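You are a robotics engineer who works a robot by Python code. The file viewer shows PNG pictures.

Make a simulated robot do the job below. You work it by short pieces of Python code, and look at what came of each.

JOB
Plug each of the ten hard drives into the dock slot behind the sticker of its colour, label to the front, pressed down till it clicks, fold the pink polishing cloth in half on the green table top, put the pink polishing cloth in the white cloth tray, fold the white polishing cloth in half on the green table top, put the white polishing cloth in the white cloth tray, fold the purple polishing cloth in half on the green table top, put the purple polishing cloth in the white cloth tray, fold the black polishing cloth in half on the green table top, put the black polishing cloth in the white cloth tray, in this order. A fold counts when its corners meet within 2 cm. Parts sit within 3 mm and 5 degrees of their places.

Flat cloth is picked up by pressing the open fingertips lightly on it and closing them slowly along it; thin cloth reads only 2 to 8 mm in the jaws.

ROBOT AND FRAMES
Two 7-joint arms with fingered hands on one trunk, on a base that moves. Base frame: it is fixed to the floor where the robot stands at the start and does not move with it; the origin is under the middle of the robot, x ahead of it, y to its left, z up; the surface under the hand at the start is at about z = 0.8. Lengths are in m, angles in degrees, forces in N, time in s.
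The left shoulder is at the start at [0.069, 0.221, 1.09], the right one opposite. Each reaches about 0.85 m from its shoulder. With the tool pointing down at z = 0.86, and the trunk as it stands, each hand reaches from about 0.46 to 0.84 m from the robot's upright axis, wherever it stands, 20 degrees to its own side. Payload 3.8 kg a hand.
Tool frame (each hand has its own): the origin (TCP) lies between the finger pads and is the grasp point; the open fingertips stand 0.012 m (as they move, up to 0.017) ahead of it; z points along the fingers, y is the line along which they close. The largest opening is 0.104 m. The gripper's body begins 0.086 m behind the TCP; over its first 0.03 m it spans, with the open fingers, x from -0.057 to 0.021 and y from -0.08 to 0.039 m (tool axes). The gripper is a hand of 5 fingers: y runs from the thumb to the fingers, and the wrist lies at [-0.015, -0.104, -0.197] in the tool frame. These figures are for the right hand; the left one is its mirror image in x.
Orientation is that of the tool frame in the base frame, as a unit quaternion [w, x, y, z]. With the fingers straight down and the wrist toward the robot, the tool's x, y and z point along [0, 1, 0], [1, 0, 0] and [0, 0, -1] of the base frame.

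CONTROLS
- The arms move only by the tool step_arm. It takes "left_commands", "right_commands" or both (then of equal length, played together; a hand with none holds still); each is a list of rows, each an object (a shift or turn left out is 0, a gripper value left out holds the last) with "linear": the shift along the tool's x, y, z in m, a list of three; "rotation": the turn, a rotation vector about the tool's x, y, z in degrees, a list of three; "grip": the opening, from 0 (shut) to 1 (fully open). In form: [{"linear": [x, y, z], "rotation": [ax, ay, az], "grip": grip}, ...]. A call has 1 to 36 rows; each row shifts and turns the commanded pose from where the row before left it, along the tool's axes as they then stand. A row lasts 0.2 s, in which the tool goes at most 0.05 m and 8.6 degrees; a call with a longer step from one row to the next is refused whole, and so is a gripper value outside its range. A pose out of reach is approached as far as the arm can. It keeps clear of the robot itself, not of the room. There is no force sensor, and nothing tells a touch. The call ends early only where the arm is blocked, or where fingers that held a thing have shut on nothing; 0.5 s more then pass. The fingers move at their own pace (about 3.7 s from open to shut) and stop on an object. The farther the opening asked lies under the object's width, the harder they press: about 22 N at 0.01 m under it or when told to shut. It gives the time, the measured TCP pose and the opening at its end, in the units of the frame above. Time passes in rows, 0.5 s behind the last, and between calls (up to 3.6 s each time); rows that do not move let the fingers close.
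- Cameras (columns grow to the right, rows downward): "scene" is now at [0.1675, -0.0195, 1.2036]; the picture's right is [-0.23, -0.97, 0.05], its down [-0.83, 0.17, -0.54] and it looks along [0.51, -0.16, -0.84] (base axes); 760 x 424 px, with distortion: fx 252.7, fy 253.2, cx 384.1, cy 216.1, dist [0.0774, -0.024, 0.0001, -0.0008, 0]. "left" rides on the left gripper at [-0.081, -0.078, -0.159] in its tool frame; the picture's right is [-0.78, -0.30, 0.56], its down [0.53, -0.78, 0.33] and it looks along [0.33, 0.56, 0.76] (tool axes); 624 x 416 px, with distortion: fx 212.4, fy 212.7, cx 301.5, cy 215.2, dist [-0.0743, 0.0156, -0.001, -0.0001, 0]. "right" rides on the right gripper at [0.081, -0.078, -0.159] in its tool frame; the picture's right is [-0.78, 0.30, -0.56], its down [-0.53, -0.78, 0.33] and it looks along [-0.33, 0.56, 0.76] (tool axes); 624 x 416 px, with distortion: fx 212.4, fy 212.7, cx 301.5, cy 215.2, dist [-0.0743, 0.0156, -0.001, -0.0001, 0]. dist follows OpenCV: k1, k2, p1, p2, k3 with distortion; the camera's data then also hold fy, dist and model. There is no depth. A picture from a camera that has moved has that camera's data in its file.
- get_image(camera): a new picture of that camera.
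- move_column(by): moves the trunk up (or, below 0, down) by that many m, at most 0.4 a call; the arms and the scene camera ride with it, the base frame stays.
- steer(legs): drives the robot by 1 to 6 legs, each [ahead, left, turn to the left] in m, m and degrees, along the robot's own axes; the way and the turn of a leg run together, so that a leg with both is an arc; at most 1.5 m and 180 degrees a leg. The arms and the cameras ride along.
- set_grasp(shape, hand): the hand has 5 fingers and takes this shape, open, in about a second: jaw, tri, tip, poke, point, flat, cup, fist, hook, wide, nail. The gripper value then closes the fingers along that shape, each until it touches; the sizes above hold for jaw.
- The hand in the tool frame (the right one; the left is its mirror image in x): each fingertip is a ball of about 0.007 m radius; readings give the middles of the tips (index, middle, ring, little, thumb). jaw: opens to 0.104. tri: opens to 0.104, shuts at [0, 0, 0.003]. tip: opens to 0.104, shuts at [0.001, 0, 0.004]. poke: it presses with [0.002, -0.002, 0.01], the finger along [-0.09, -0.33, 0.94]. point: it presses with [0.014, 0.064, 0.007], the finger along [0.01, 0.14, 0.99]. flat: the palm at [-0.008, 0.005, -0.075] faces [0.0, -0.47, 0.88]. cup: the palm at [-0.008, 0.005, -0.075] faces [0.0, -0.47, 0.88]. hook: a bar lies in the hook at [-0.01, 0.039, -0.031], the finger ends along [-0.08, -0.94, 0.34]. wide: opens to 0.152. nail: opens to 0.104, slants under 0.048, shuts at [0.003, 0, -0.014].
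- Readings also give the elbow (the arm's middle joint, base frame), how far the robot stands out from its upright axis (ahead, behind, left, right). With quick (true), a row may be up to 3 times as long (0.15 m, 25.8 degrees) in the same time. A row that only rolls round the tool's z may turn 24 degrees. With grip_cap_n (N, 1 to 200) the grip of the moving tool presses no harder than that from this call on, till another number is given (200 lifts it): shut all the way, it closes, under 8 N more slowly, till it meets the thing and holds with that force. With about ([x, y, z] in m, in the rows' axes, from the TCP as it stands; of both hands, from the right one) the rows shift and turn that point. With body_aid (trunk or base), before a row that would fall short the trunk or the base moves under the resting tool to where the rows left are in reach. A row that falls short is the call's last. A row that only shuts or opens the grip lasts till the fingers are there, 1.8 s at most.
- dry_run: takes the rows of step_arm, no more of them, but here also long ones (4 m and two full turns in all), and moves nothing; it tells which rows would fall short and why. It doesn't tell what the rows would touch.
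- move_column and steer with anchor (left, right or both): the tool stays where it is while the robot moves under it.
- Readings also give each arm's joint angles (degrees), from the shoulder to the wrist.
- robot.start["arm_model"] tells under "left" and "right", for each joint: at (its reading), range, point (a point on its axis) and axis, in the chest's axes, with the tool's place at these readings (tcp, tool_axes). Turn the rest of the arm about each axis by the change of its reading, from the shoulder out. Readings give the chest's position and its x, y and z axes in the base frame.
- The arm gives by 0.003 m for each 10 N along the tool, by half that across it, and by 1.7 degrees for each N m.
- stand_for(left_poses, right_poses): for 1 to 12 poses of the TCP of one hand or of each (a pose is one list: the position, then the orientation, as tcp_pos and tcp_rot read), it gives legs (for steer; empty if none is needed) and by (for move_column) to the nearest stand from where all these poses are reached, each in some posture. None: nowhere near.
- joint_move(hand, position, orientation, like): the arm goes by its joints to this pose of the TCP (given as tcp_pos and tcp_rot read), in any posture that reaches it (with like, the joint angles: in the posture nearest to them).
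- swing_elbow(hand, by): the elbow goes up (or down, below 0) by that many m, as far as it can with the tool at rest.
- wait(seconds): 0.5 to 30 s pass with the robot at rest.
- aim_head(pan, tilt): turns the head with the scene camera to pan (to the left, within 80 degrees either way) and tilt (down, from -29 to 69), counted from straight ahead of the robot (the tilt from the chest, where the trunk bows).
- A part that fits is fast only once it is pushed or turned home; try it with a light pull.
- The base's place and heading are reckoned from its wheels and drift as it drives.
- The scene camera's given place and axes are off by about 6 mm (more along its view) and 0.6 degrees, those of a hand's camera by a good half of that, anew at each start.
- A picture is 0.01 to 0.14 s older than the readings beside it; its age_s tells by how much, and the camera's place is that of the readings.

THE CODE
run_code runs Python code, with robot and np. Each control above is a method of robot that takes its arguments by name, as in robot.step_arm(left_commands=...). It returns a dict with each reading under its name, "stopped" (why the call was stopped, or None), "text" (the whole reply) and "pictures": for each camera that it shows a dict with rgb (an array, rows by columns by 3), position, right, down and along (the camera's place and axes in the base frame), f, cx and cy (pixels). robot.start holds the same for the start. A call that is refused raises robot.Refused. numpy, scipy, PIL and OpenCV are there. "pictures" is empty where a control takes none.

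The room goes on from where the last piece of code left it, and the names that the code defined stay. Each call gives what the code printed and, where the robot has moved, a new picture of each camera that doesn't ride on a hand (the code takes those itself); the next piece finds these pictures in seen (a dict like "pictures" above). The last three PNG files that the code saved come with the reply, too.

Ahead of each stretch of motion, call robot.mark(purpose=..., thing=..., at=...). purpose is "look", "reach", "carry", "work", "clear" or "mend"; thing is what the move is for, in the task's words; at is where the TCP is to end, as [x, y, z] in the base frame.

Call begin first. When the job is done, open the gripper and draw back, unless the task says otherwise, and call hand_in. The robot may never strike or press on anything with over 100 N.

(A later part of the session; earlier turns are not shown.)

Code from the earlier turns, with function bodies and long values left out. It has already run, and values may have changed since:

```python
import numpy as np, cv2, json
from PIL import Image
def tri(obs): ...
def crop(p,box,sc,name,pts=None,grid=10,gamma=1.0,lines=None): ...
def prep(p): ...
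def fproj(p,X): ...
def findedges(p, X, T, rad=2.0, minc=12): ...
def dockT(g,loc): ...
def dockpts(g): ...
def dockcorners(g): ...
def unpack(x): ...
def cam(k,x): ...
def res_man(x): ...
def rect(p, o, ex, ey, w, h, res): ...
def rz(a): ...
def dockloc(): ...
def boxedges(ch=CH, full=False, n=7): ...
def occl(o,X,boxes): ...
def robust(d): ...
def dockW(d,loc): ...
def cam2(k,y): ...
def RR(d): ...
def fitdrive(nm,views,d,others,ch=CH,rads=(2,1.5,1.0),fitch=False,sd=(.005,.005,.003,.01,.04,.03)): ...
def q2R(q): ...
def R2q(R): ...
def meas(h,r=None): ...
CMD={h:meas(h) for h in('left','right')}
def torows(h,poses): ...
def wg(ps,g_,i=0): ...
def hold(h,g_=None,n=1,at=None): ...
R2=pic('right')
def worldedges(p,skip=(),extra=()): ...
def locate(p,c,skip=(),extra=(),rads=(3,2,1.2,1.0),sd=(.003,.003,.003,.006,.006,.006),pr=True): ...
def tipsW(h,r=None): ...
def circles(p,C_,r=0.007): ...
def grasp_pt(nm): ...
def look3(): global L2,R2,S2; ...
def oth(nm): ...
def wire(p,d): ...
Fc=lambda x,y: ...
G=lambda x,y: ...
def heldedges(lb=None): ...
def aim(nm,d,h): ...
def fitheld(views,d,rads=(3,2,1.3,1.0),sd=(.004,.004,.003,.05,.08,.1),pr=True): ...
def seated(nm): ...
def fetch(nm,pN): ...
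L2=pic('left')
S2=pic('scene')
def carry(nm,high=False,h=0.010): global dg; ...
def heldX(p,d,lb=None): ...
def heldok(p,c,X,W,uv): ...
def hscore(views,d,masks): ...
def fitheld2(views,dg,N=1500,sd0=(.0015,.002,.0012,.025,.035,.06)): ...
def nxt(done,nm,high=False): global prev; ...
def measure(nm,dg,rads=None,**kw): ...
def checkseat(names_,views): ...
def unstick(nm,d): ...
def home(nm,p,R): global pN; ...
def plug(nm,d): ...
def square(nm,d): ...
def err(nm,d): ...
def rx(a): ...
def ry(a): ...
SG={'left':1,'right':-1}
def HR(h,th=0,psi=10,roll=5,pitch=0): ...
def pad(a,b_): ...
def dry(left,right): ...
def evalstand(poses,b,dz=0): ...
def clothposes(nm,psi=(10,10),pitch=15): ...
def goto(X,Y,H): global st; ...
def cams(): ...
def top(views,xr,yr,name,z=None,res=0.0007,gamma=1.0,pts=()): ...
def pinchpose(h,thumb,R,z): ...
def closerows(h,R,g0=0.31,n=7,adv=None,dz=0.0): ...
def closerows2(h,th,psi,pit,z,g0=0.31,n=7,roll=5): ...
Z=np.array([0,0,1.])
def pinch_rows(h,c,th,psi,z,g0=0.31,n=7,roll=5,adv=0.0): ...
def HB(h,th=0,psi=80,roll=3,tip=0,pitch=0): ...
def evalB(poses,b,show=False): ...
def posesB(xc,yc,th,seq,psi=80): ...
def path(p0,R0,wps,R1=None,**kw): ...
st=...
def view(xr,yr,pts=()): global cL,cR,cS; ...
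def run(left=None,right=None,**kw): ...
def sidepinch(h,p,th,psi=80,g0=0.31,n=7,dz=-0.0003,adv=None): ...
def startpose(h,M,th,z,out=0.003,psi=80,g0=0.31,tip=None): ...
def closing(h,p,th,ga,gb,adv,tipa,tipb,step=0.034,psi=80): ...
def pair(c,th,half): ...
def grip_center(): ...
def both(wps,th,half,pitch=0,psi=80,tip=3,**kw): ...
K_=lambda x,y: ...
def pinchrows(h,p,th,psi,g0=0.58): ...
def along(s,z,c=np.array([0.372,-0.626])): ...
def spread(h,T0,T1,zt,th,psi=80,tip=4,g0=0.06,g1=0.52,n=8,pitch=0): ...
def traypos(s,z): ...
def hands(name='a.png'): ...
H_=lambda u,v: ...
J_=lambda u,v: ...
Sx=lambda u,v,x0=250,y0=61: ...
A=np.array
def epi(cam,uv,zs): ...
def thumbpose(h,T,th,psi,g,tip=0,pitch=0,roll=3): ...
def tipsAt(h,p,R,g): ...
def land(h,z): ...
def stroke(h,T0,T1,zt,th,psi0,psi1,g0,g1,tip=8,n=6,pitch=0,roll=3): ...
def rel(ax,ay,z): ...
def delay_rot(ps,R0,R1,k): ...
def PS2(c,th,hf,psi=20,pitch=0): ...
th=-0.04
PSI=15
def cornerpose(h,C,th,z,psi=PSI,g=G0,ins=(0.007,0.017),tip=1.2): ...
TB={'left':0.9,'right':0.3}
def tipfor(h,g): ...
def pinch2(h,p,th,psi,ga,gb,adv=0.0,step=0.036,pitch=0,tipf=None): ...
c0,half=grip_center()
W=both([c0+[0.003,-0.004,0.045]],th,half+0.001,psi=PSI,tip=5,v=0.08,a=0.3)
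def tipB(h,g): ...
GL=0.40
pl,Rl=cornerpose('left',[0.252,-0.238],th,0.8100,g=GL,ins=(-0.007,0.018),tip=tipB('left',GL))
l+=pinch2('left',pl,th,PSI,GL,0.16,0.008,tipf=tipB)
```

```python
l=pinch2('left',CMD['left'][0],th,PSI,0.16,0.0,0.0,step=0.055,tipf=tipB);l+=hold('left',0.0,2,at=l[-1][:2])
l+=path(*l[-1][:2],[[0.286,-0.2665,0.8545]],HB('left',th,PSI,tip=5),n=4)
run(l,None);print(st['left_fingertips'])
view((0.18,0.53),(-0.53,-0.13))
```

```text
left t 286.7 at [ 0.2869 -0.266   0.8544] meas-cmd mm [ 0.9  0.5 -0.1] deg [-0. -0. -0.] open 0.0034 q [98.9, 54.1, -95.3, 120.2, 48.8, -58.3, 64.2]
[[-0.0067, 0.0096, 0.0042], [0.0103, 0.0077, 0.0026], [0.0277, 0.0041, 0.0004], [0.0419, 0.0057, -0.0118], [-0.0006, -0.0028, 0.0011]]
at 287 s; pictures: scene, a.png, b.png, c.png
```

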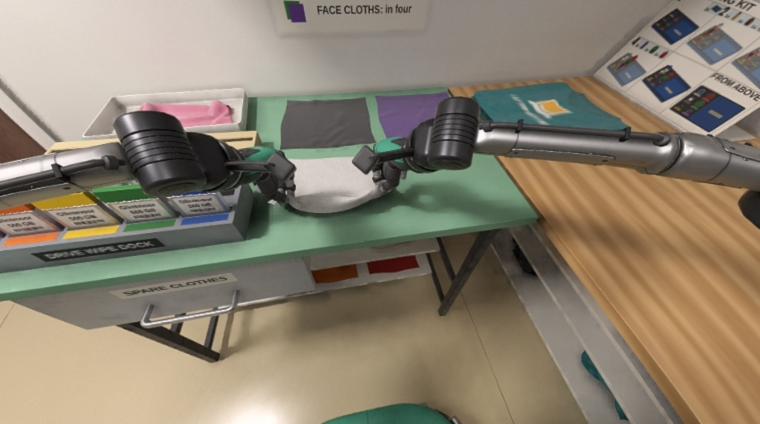

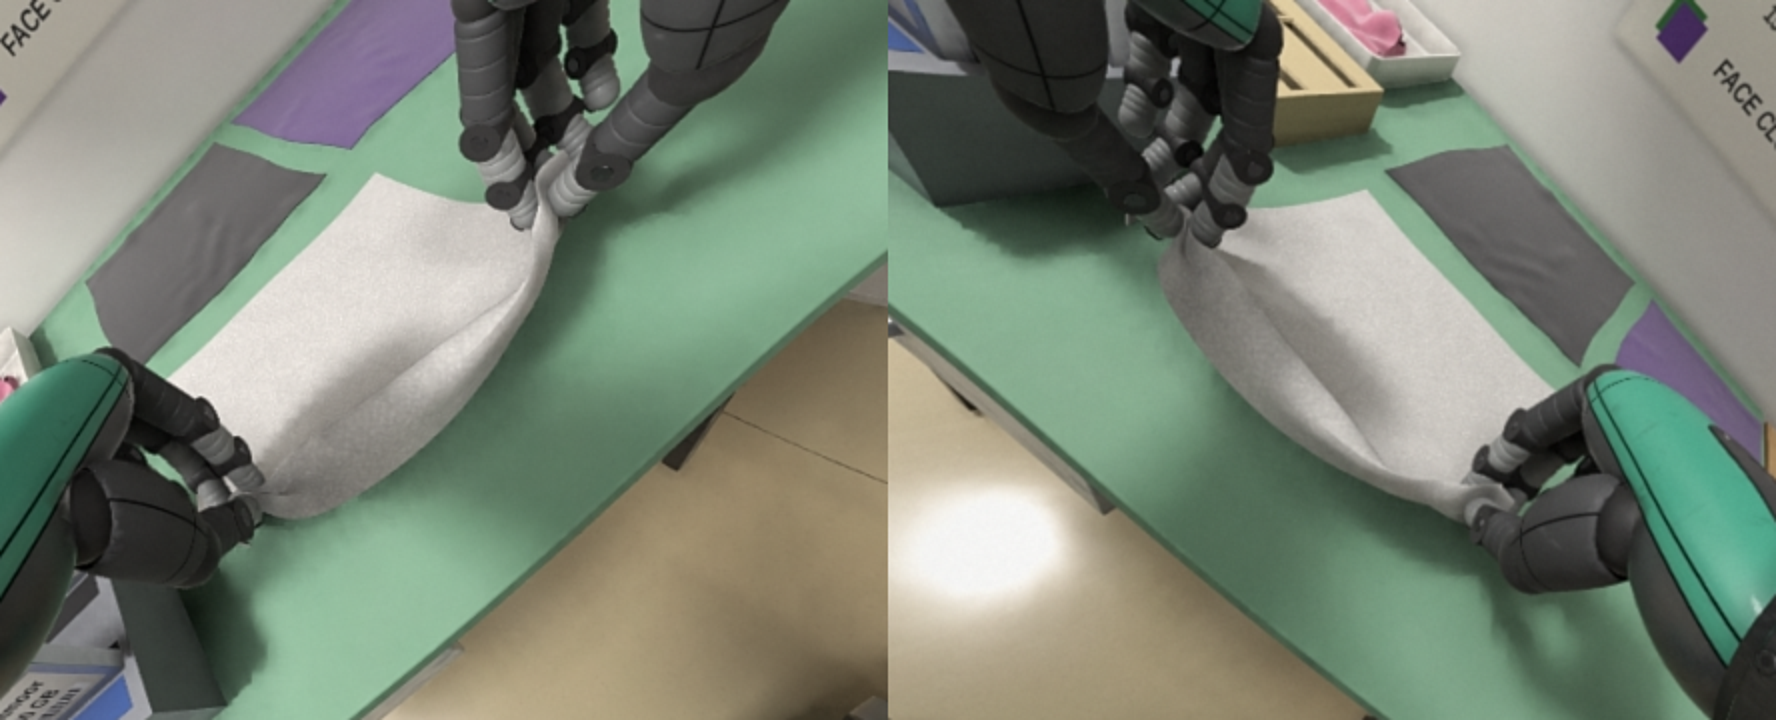

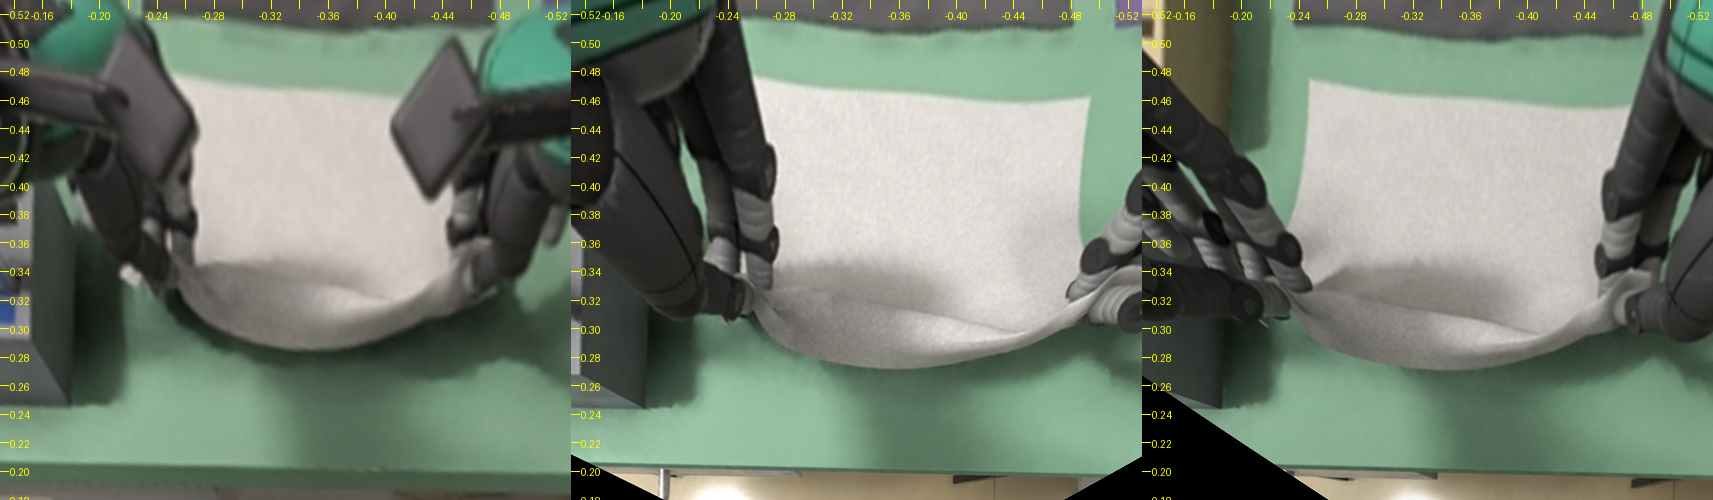

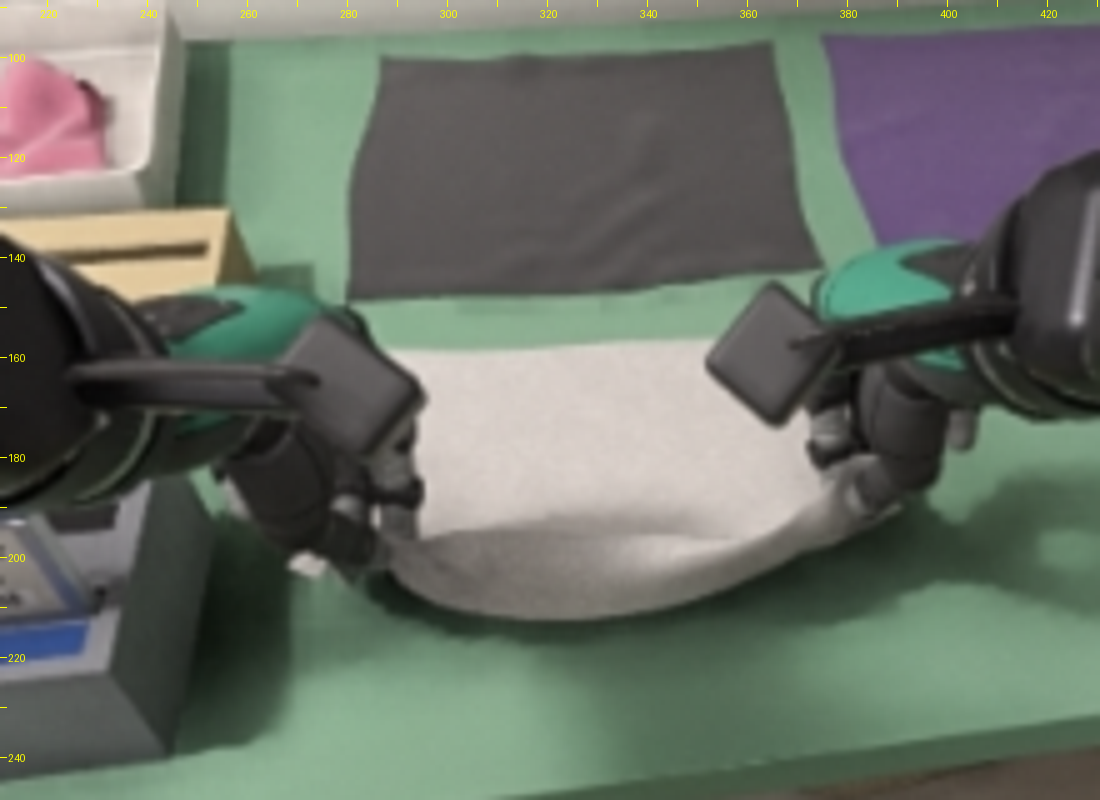

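```python
half=0.096
W=both([[0.283,-0.368,0.93],[0.272,-0.375,1.02]],th,half,psi=PSI,tip=3,v=0.16,a=0.4)
robot.mark(purpose='work',thing='white polishing cloth',at=W['left'][-1][0].tolist())
if dry(W['left'],W['right']):
    run(**W)
    look3();cS,cL,cR=cams();hands('a.png')
    crop(S2,(230,40,460,260),4,'c.png')
```

```text
every row is in reach
left t 289.4 at [ 0.2753 -0.2783  1.0198] meas-cmd mm [-0.5  0.8 -0.2] deg [-0.2 -0.1 -0.1] open 0.0033 q [114.2, 50.2, -82.6, 116.9, 74.3, -74.7, 55.3]
right t 289.4 at [ 0.268  -0.4711  1.0196] meas-cmd mm [-0.2 -0.2 -0.4] deg [ 0.  -0.  -0.1] open 0.0043 q [111.0, 54.2, -78.9, 118.1, 74.2, -76.0, 52.5]
at 290 s; pictures: scene, a.png, c.png
```

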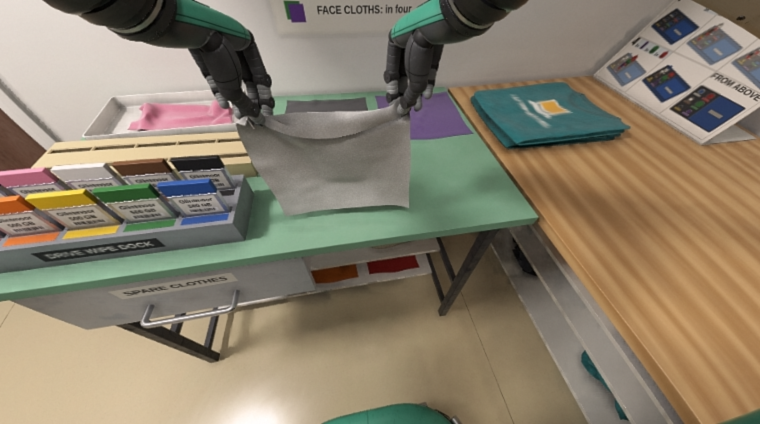

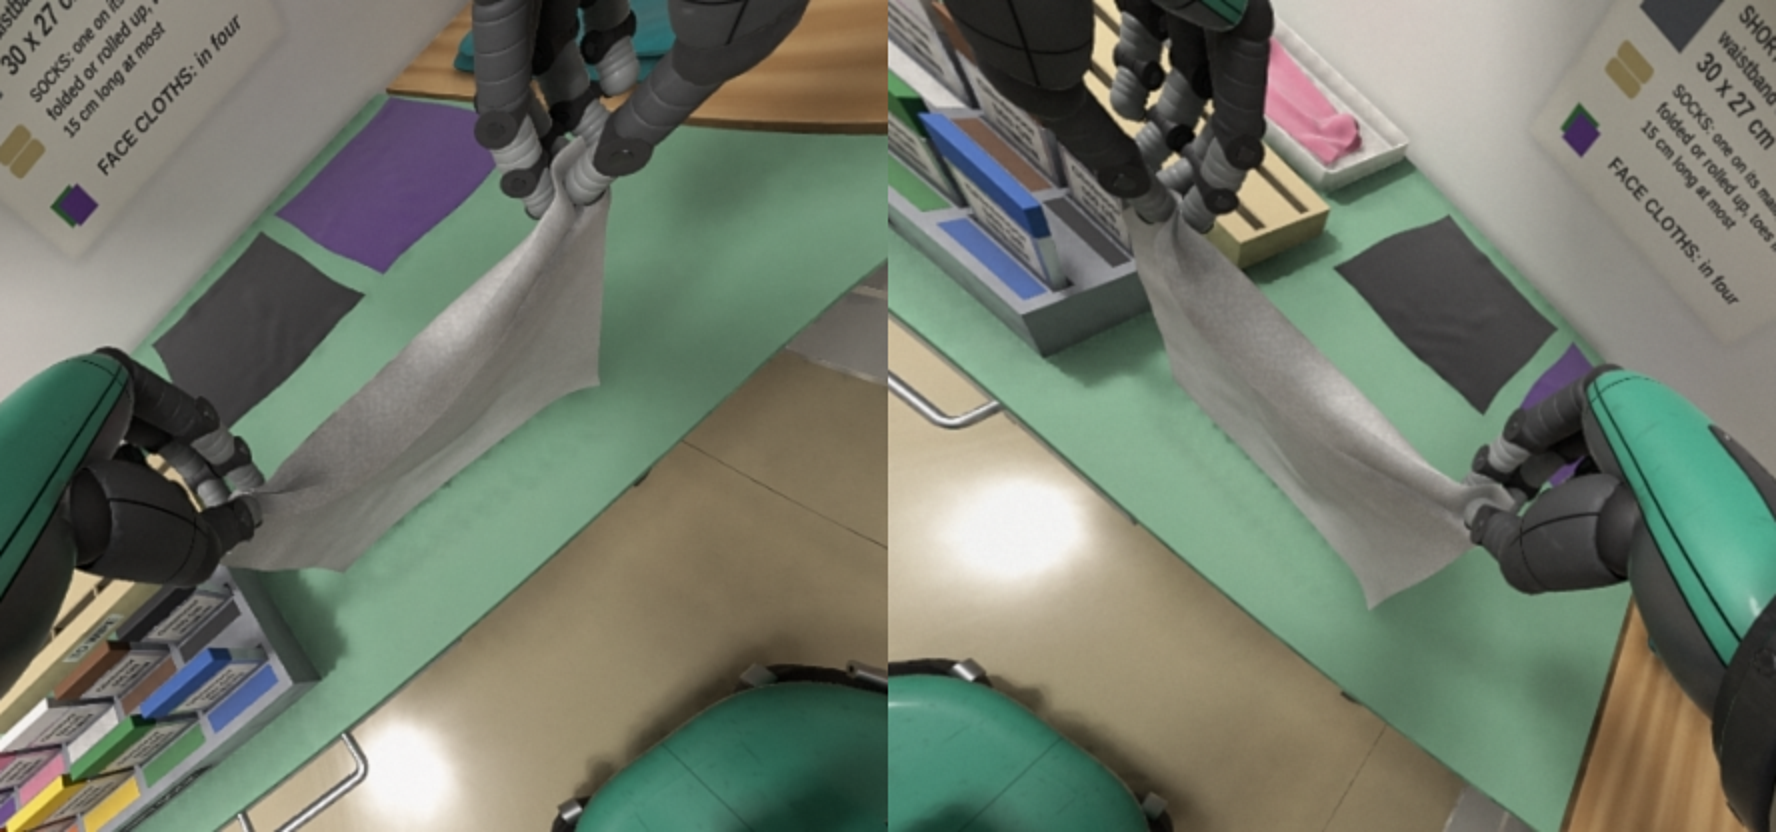

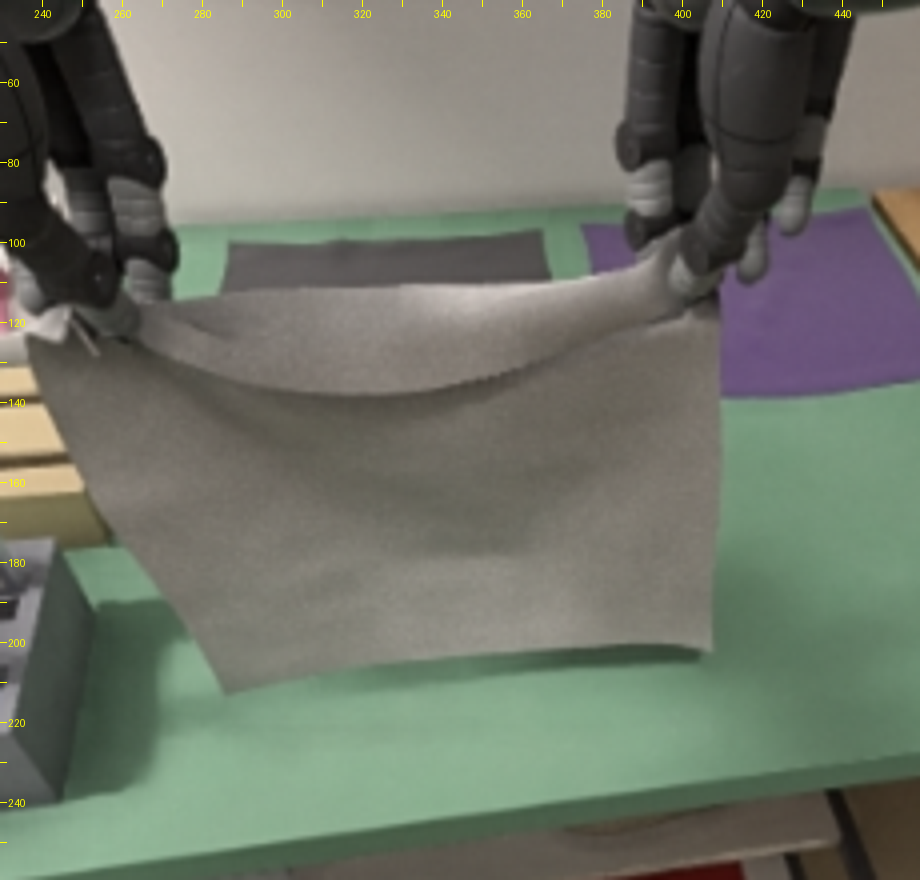

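```python
print(tri([(cS,A([285.5,212.5])),(cL,H_(345,570))]))
print(tri([(cS,A([407,202.])),(cL,H_(598,385)),(cR,J_(1369,610))]))
```

```text
(array([ 0.29640483, -0.25376696,  0.80466208]), [array([ 1.4, -0.3]), array([-1. ,  1.2])])
(array([ 0.25034248, -0.49272611,  0.83551266]), [array([0.2, 0.8]), array([ 3.4, -0.8]), array([ 0. , -3.5])])
at 290 s; pictures: none, as the robot has not moved
```

```python
u=rz(th)[:,0]
l0,r0=CMD['left'][0].copy(),CMD['right'][0].copy()
l=path(l0,CMD['left'][1],[l0+u*0.03-Z*0.004,l0+u*0.160-Z*0.122],CMD['left'][1],n=10,rad=0.02)
r=path(r0,CMD['right'][1],[r0+u*0.03-Z*0.018,r0+u*0.160-Z*0.138],CMD['right'][1],n=10,rad=0.02)
robot.mark(purpose='work',thing='white polishing cloth',at=l[-1][0].tolist())
run(l,r)
view((0.22,0.53),(-0.54,-0.20))
```

```text
left t 292.3 at [ 0.4358 -0.285   0.8979] meas-cmd mm [ 0.1  0.5 -0.1] deg [-0.1  0.  -0.2] open 0.0033 q [101.6, 33.0, -89.8, 79.6, 68.5, -55.1, 38.8]
right t 292.3 at [ 0.4288 -0.4766  0.8817] meas-cmd mm [ 0.8  0.7 -0.3] deg [ 0. -0. -0.] open 0.0042 q [97.1, 36.4, -85.7, 80.9, 65.9, -55.2, 36.7]
at 292 s; pictures: scene, a.png, b.png, c.png
```

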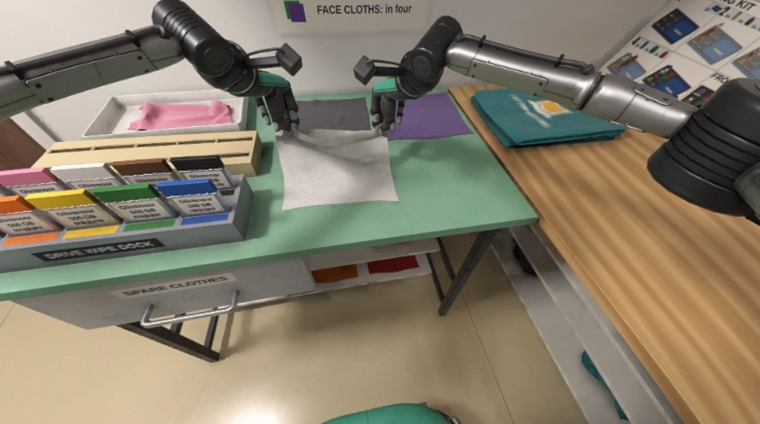

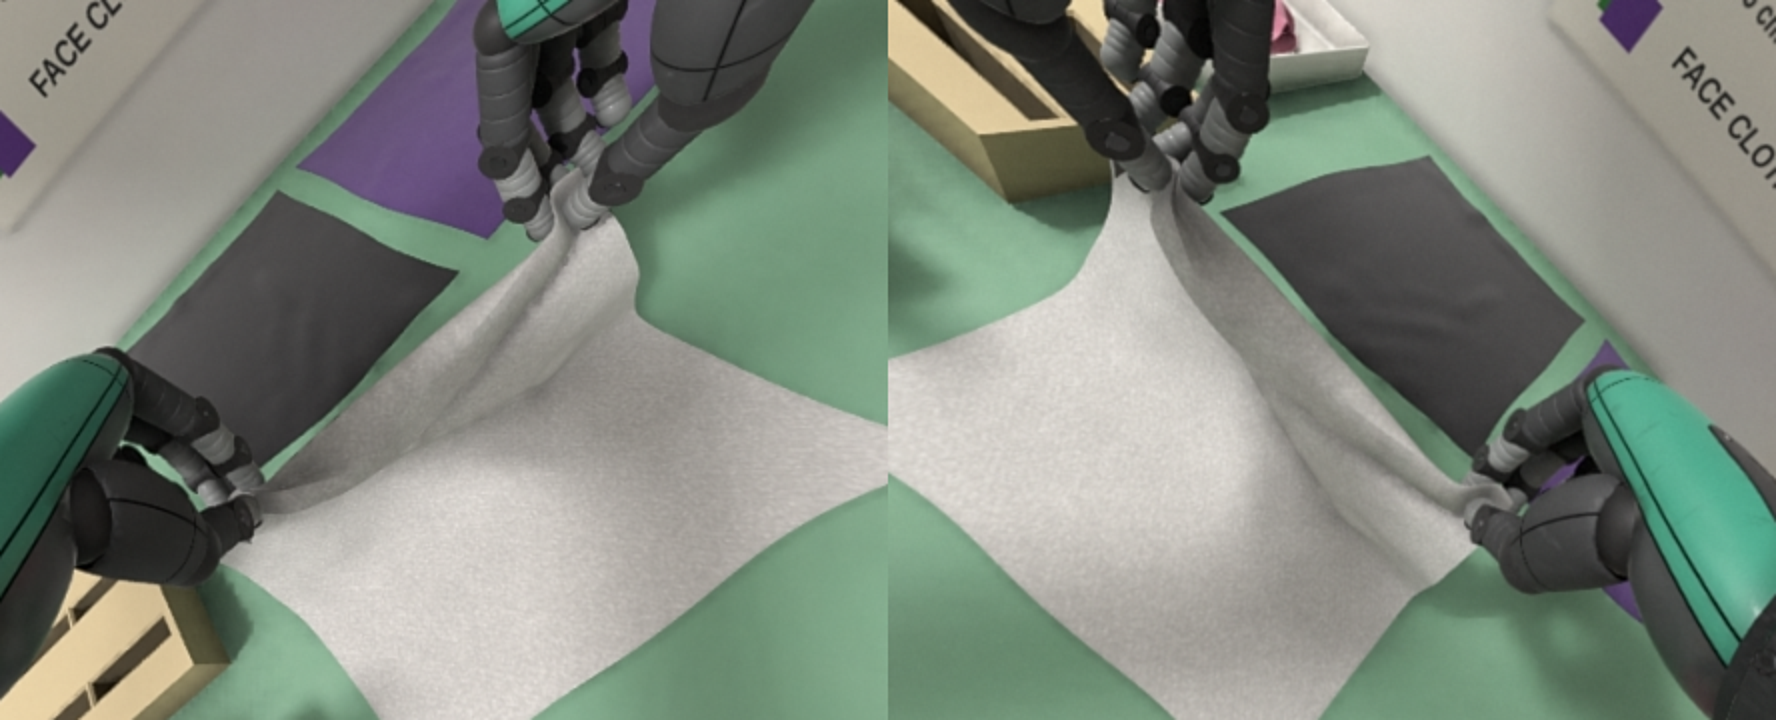

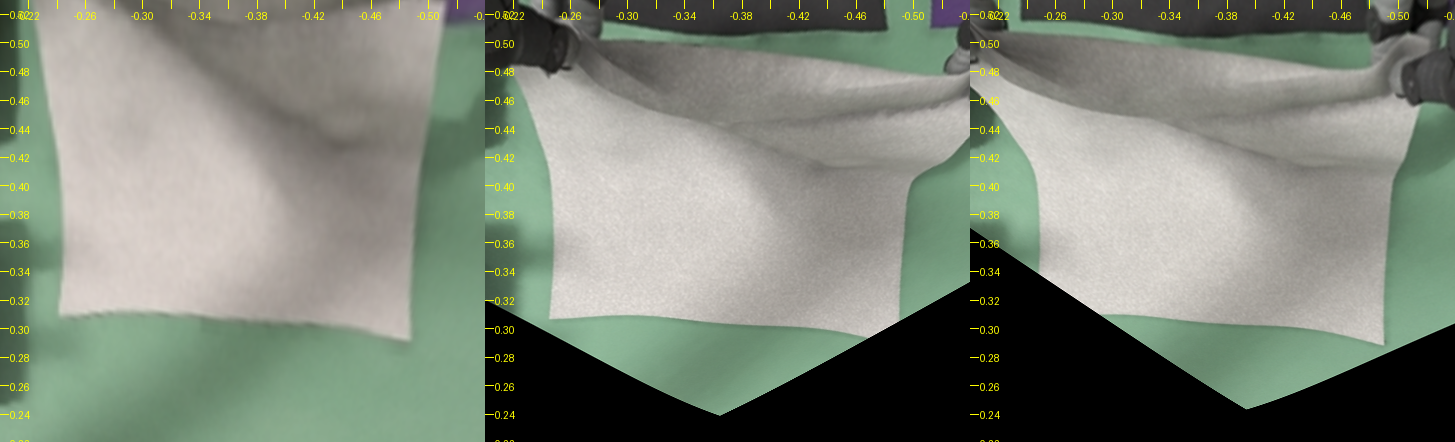

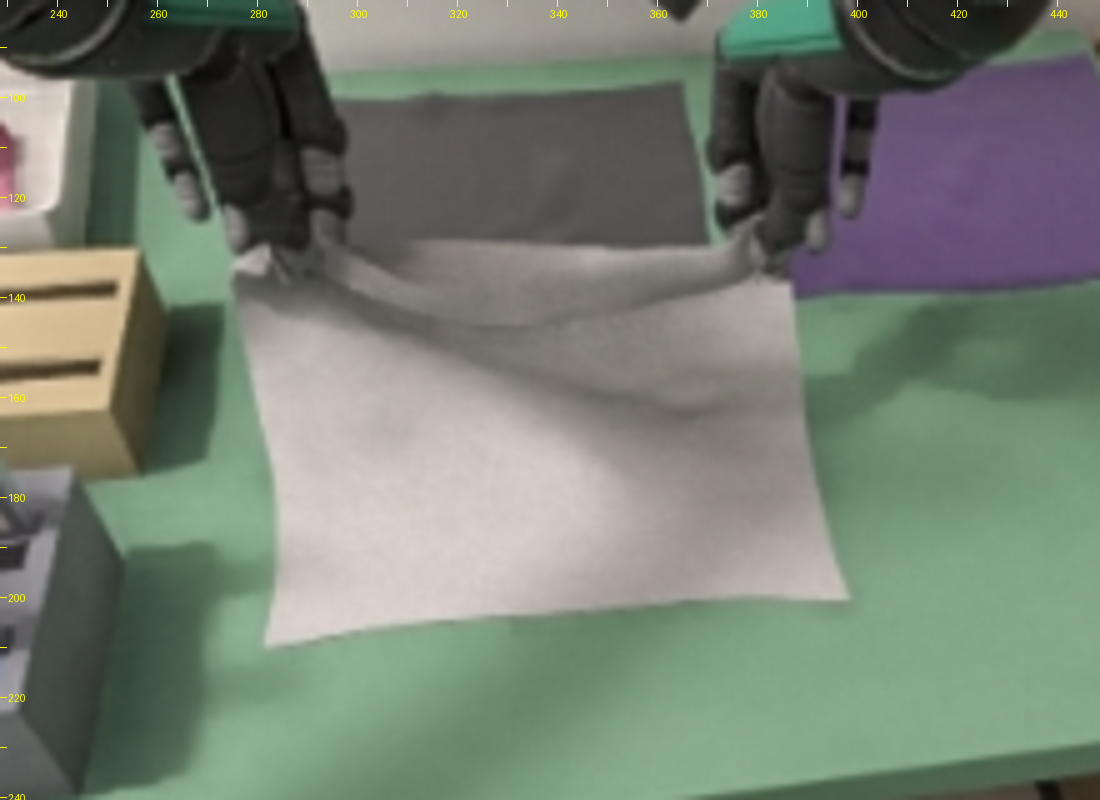

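```python
th=-0.074;u=rz(th)[:,0];wv=rz(th)[:,1]
BL=A([0.307,-0.246,0]);BR=A([0.289,-0.490,0])
fl=BL+u*0.036-wv*0.026+Z*0.8175;fr=BR+u*0.048+wv*0.016+Z*0.8170
print(fl,fr,np.linalg.norm(fl-fr),np.linalg.norm(CMD['left'][0]-CMD['right'][0]))
RL=HB('left',th,PSI,tip=-12);RR=HB('right',th,PSI,tip=-12)
l=path(*CMD['left'],[fl+u*0.055+Z*0.045,fl+u*0.01+Z*0.008,fl],RL,n=8,rad=0.02)
r=path(*CMD['right'],[fr+u*0.05+Z*0.036,fr+u*0.01+Z*0.008,fr],RR,n=8,rad=0.02)
robot.mark(purpose='work',thing='white polishing cloth',at=fl.tolist())
if dry(l,r):
    run(l,r);print(tipsW('left').round(4),tipsW('right').round(4))
    view((0.25,0.50),(-0.54,-0.20))
```

```text
[ 0.34097923 -0.27459041  0.8175    ] [ 0.33805156 -0.47759255  0.817     ] 0.2030238592348686 0.19266551326067674
every row is in reach
left t 294.3 at [ 0.3413 -0.2769  0.8178] meas-cmd mm [ 0.3 -2.3  0.3] deg [-0.3 -0.2  0.2] open 0.0019 q [97.8, 37.6, -93.9, 91.2, 72.1, -62.1, 42.5]
right t 294.3 at [ 0.3386 -0.4751  0.8164] meas-cmd mm [ 0.5  2.5 -0.6] deg [ 0.2 -0.1  0.1] open 0.004 q [94.1, 40.3, -89.3, 91.6, 69.2, -64.7, 43.6]
[[ 0.3473 -0.2873  0.812 ]
 [ 0.3512 -0.2683  0.8117]
 [ 0.3532 -0.2518  0.8157]
 [ 0.3615 -0.2388  0.8265]
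 [ 0.339  -0.2774  0.8173]] [[ 0.348  -0.4654  0.8102]
 [ 0.3481 -0.4841  0.8116]
 [ 0.3473 -0.5004  0.8135]
 [ 0.3548 -0.5165  0.8261]
 [ 0.3382 -0.4731  0.8164]]
at 294 s; pictures: scene, a.png, b.png, c.png
```

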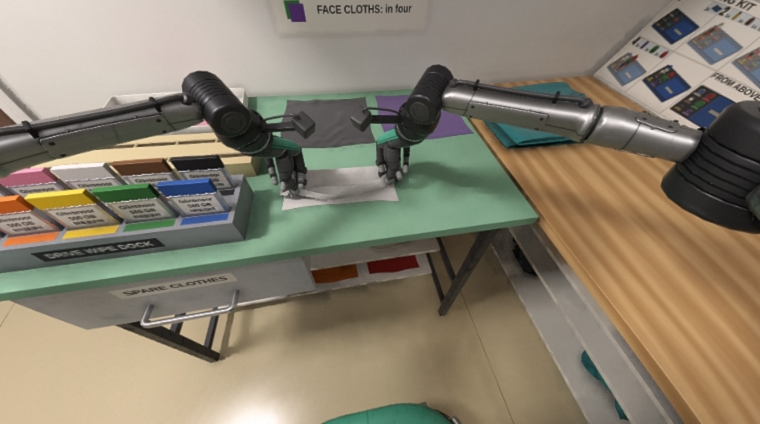

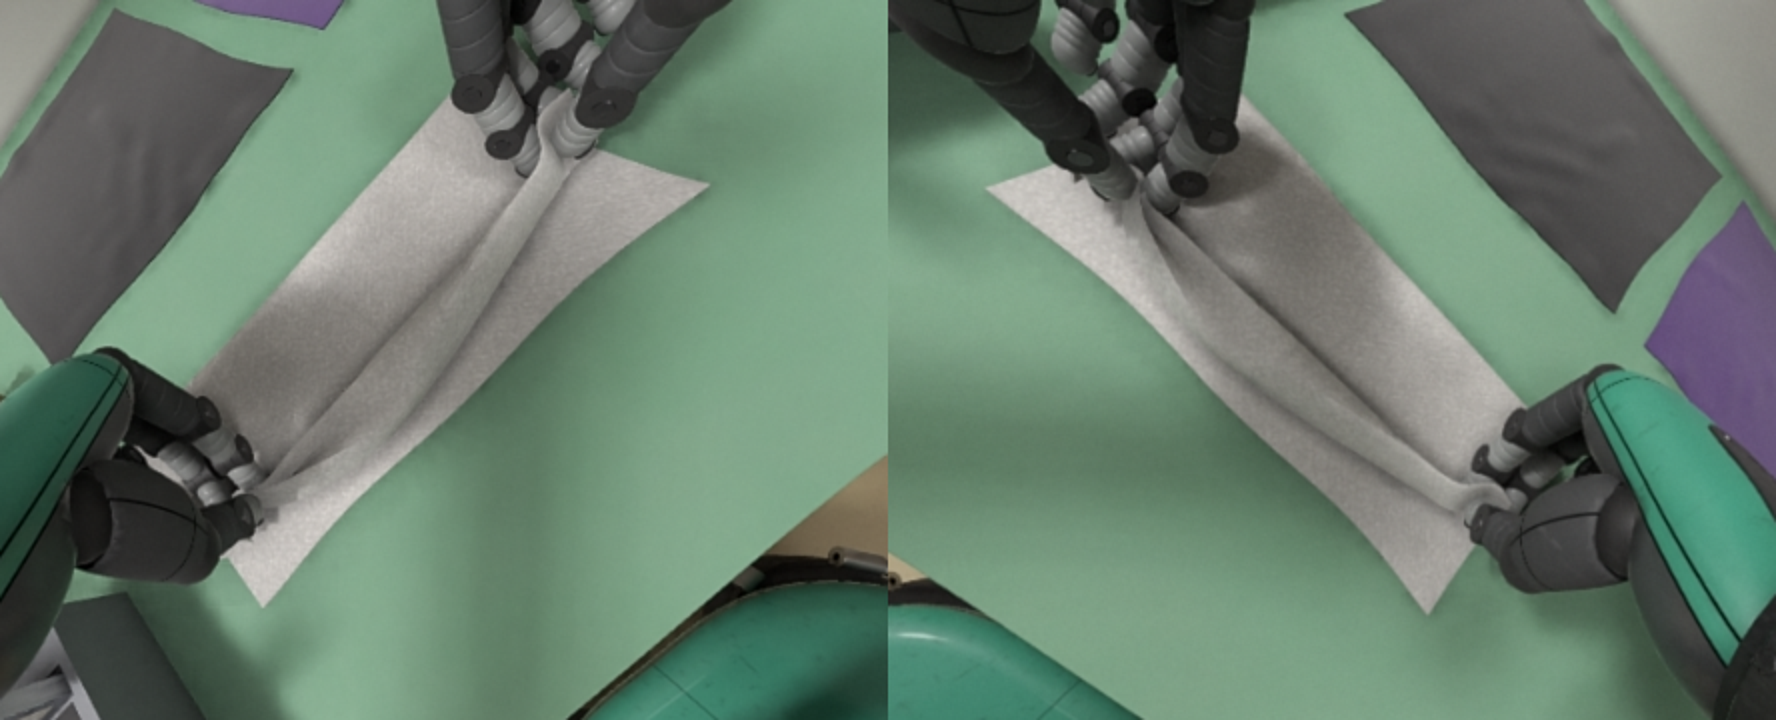

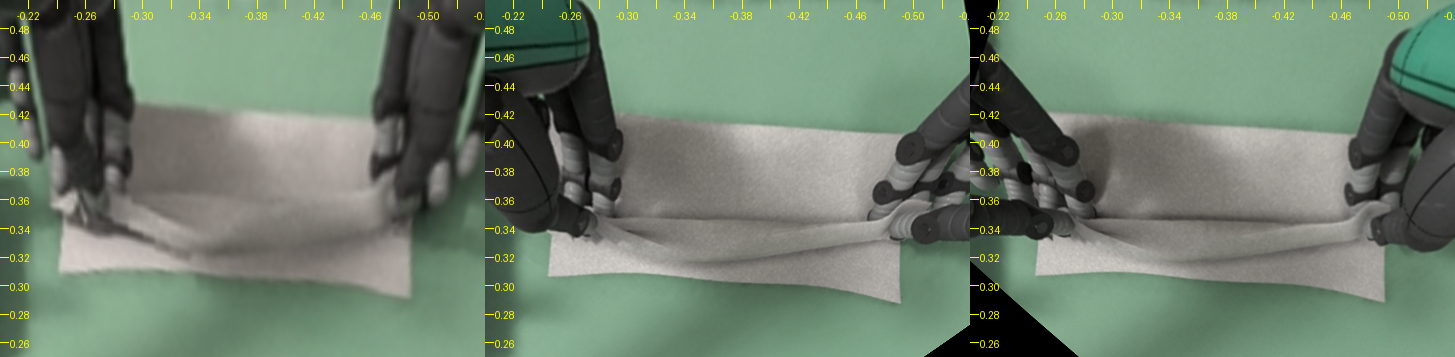

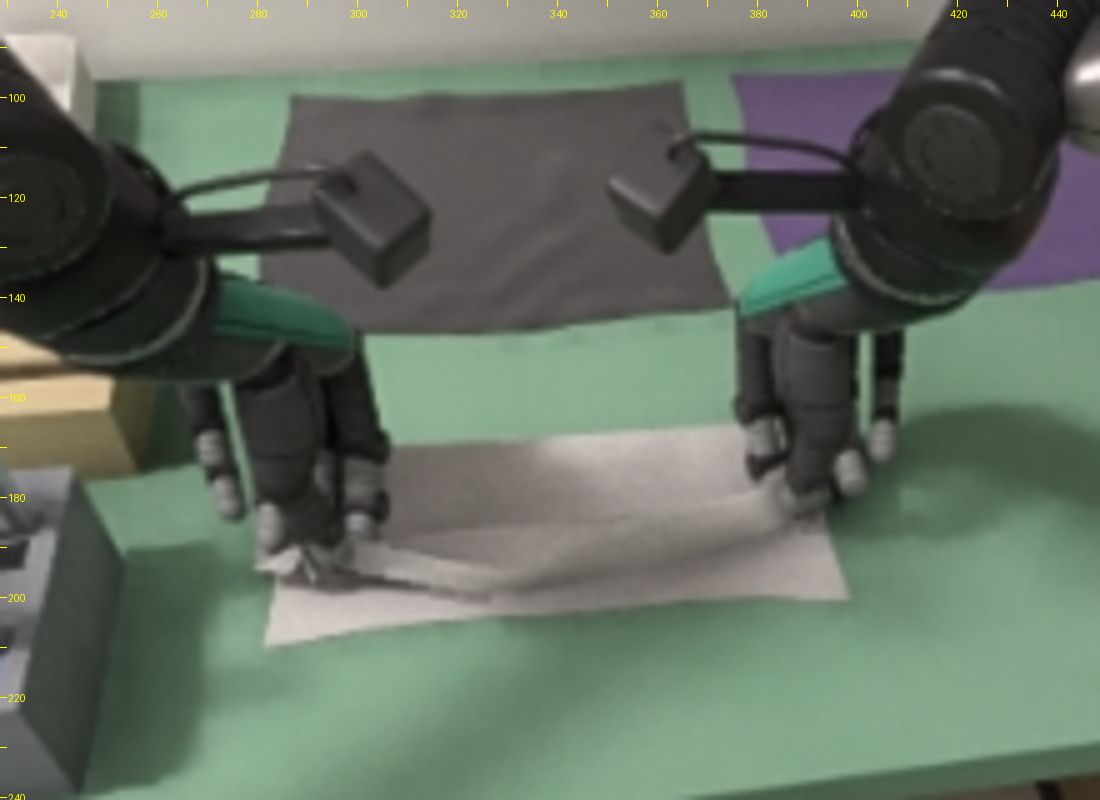

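```python
def fingerpose(h,F,th,psi,g,tip=0,pitch=0,roll=3):
    R=HB(h,th,psi,roll=roll,tip=tip,pitch=pitch);return np.array(F)-R@[SG[h]*0.0025,g*0.052+0.0075,0.004],R
FL=tipsW('left')[:2].mean(0);FR=tipsW('right')[:2].mean(0);FL[2]=0.8085;FR[2]=0.8080
l=[(*fingerpose('left',FL,th,PSI,g,tip=-12),g) for g in (0.0,0.08,0.15,0.22,0.28)]
r=[(*fingerpose('right',FR,th,PSI,g,tip=-12),g) for g in (0.0,0.08,0.15,0.22,0.28)]
print([q[0].round(4) for q in l])
run(l,r);print(tipsW('left').round(4),tipsW('right').round(4))
view((0.25,0.50),(-0.54,-0.20))
```

```text
[array([ 0.3424, -0.2778,  0.8141]), array([ 0.3385, -0.2765,  0.815 ]), array([ 0.3352, -0.2753,  0.8157]), array([ 0.3318, -0.2741,  0.8165]), array([ 0.3289, -0.2731,  0.8171])]
left t 295.8 at [ 0.3296 -0.2725  0.8169] meas-cmd mm [ 0.7  0.6 -0.2] deg [ 0.  -0.2  0.3] open 0.026 q [97.6, 39.5, -94.0, 94.4, 70.9, -62.7, 44.1]
right t 295.8 at [ 0.3277 -0.4767  0.8163] meas-cmd mm [ 0.4 -0.3 -0.3] deg [-0.  -0.2  0.1] open 0.0284 q [93.9, 41.8, -89.3, 94.6, 68.1, -65.4, 45.3]
[[ 0.3463 -0.285   0.8095]
 [ 0.3519 -0.2679  0.808 ]
 [ 0.3589 -0.2533  0.8113]
 [ 0.3677 -0.2403  0.822 ]
 [ 0.3087 -0.2651  0.8196]] [[ 0.3471 -0.4668  0.8082]
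 [ 0.3504 -0.4829  0.8066]
 [ 0.3536 -0.501   0.8102]
 [ 0.361  -0.5151  0.821 ]
 [ 0.3053 -0.4813  0.8184]]
at 296 s; pictures: scene, a.png, b.png, c.png
```

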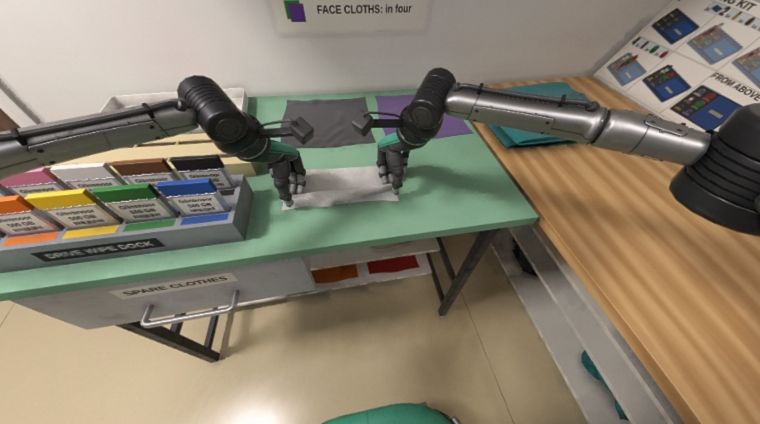

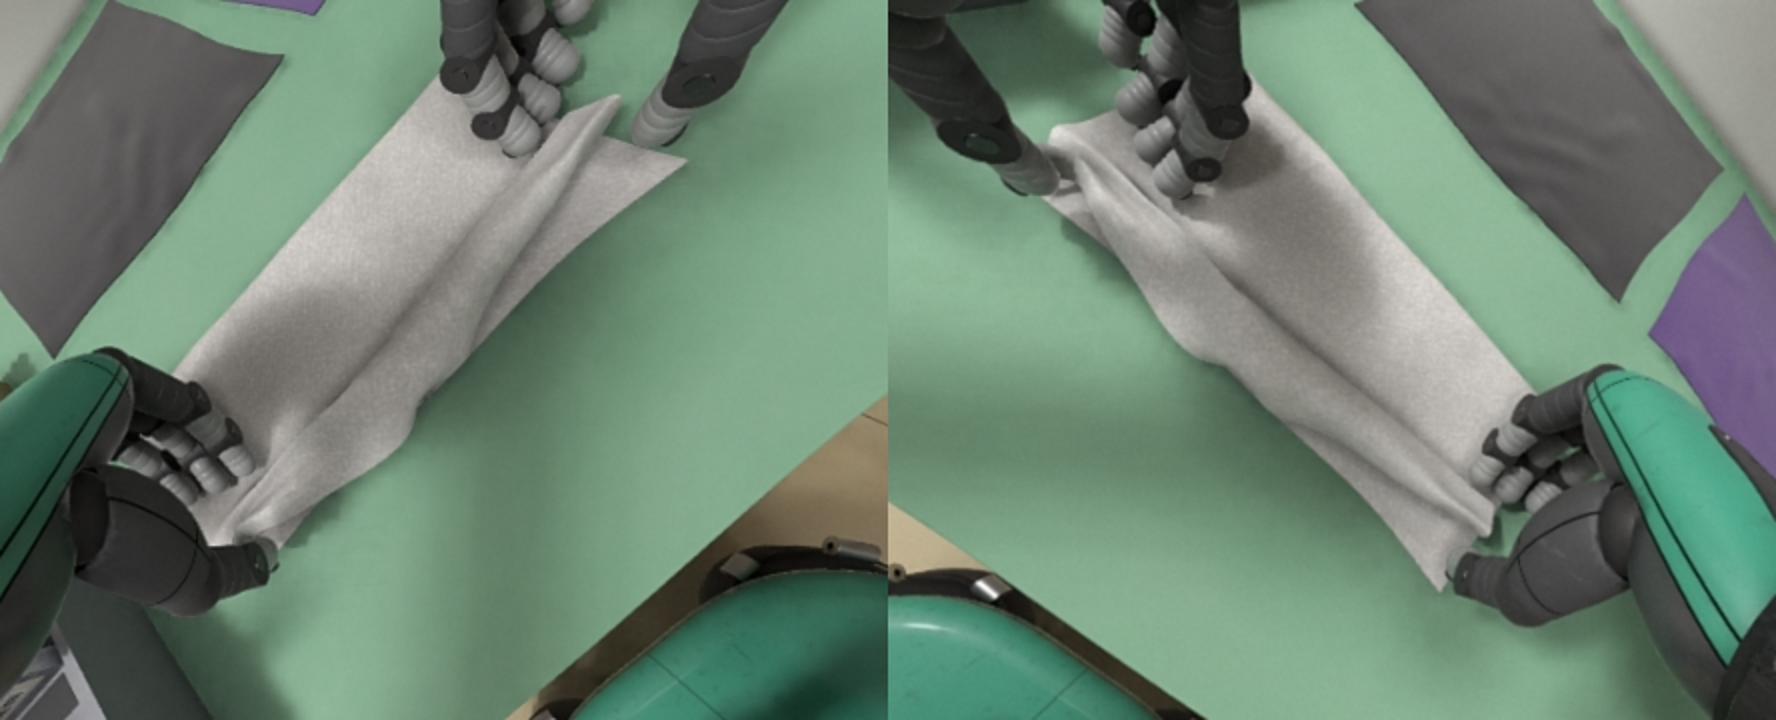

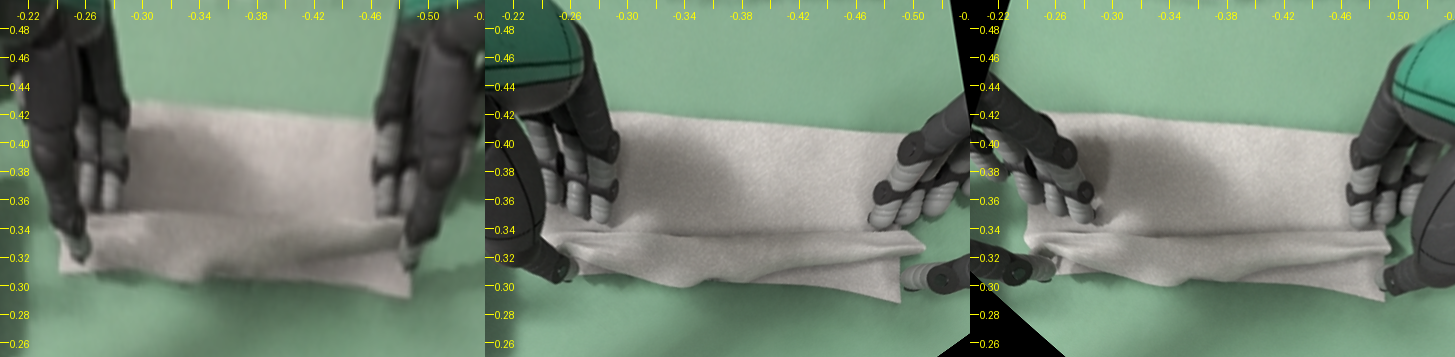

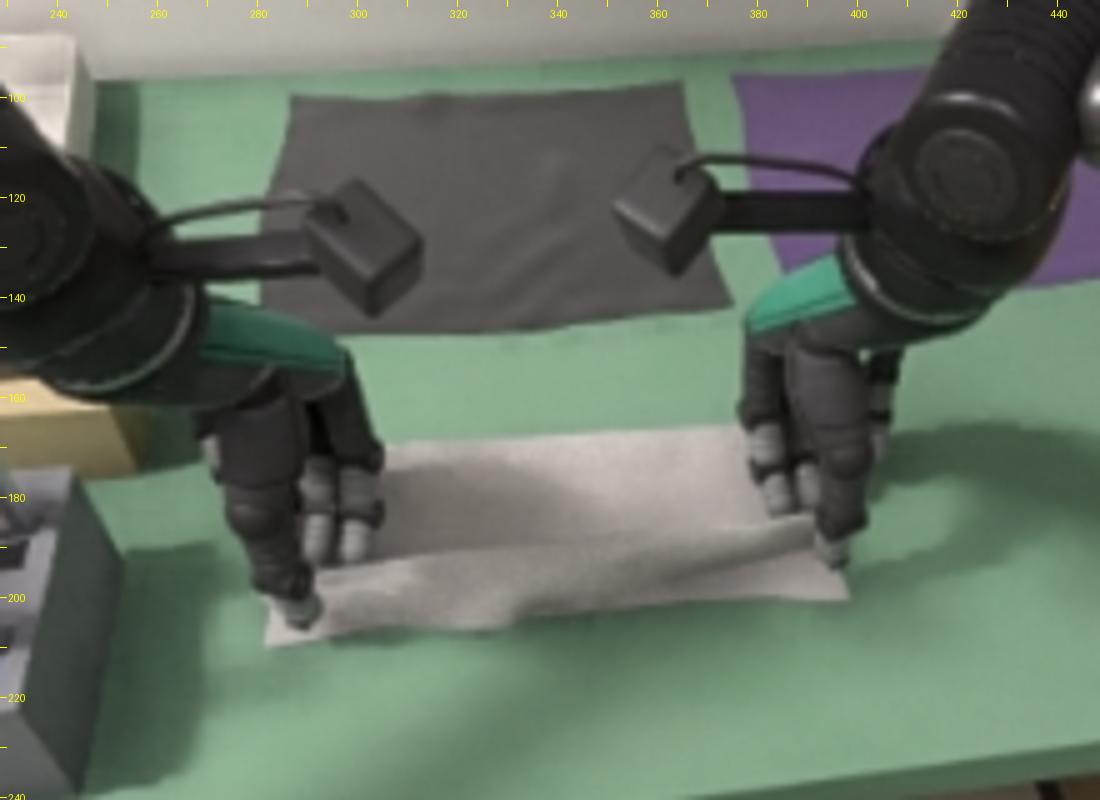

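```python
crop(R2,(215,200,335,310),9,'a.png',gamma=1.4)
crop(L2,(410,30,540,130),9,'b.png',gamma=1.4)
Image.fromarray(np.hstack([np.array(Image.fromarray(R2['rgb'][45:135,55:155]).resize((900,810),Image.BICUBIC)),np.array(Image.fromarray(L2['rgb'][220:310,265:365]).resize((900,810),Image.BICUBIC))])).save('c.png')
```

```text
at 296 s; pictures: a.png, b.png, c.png
```

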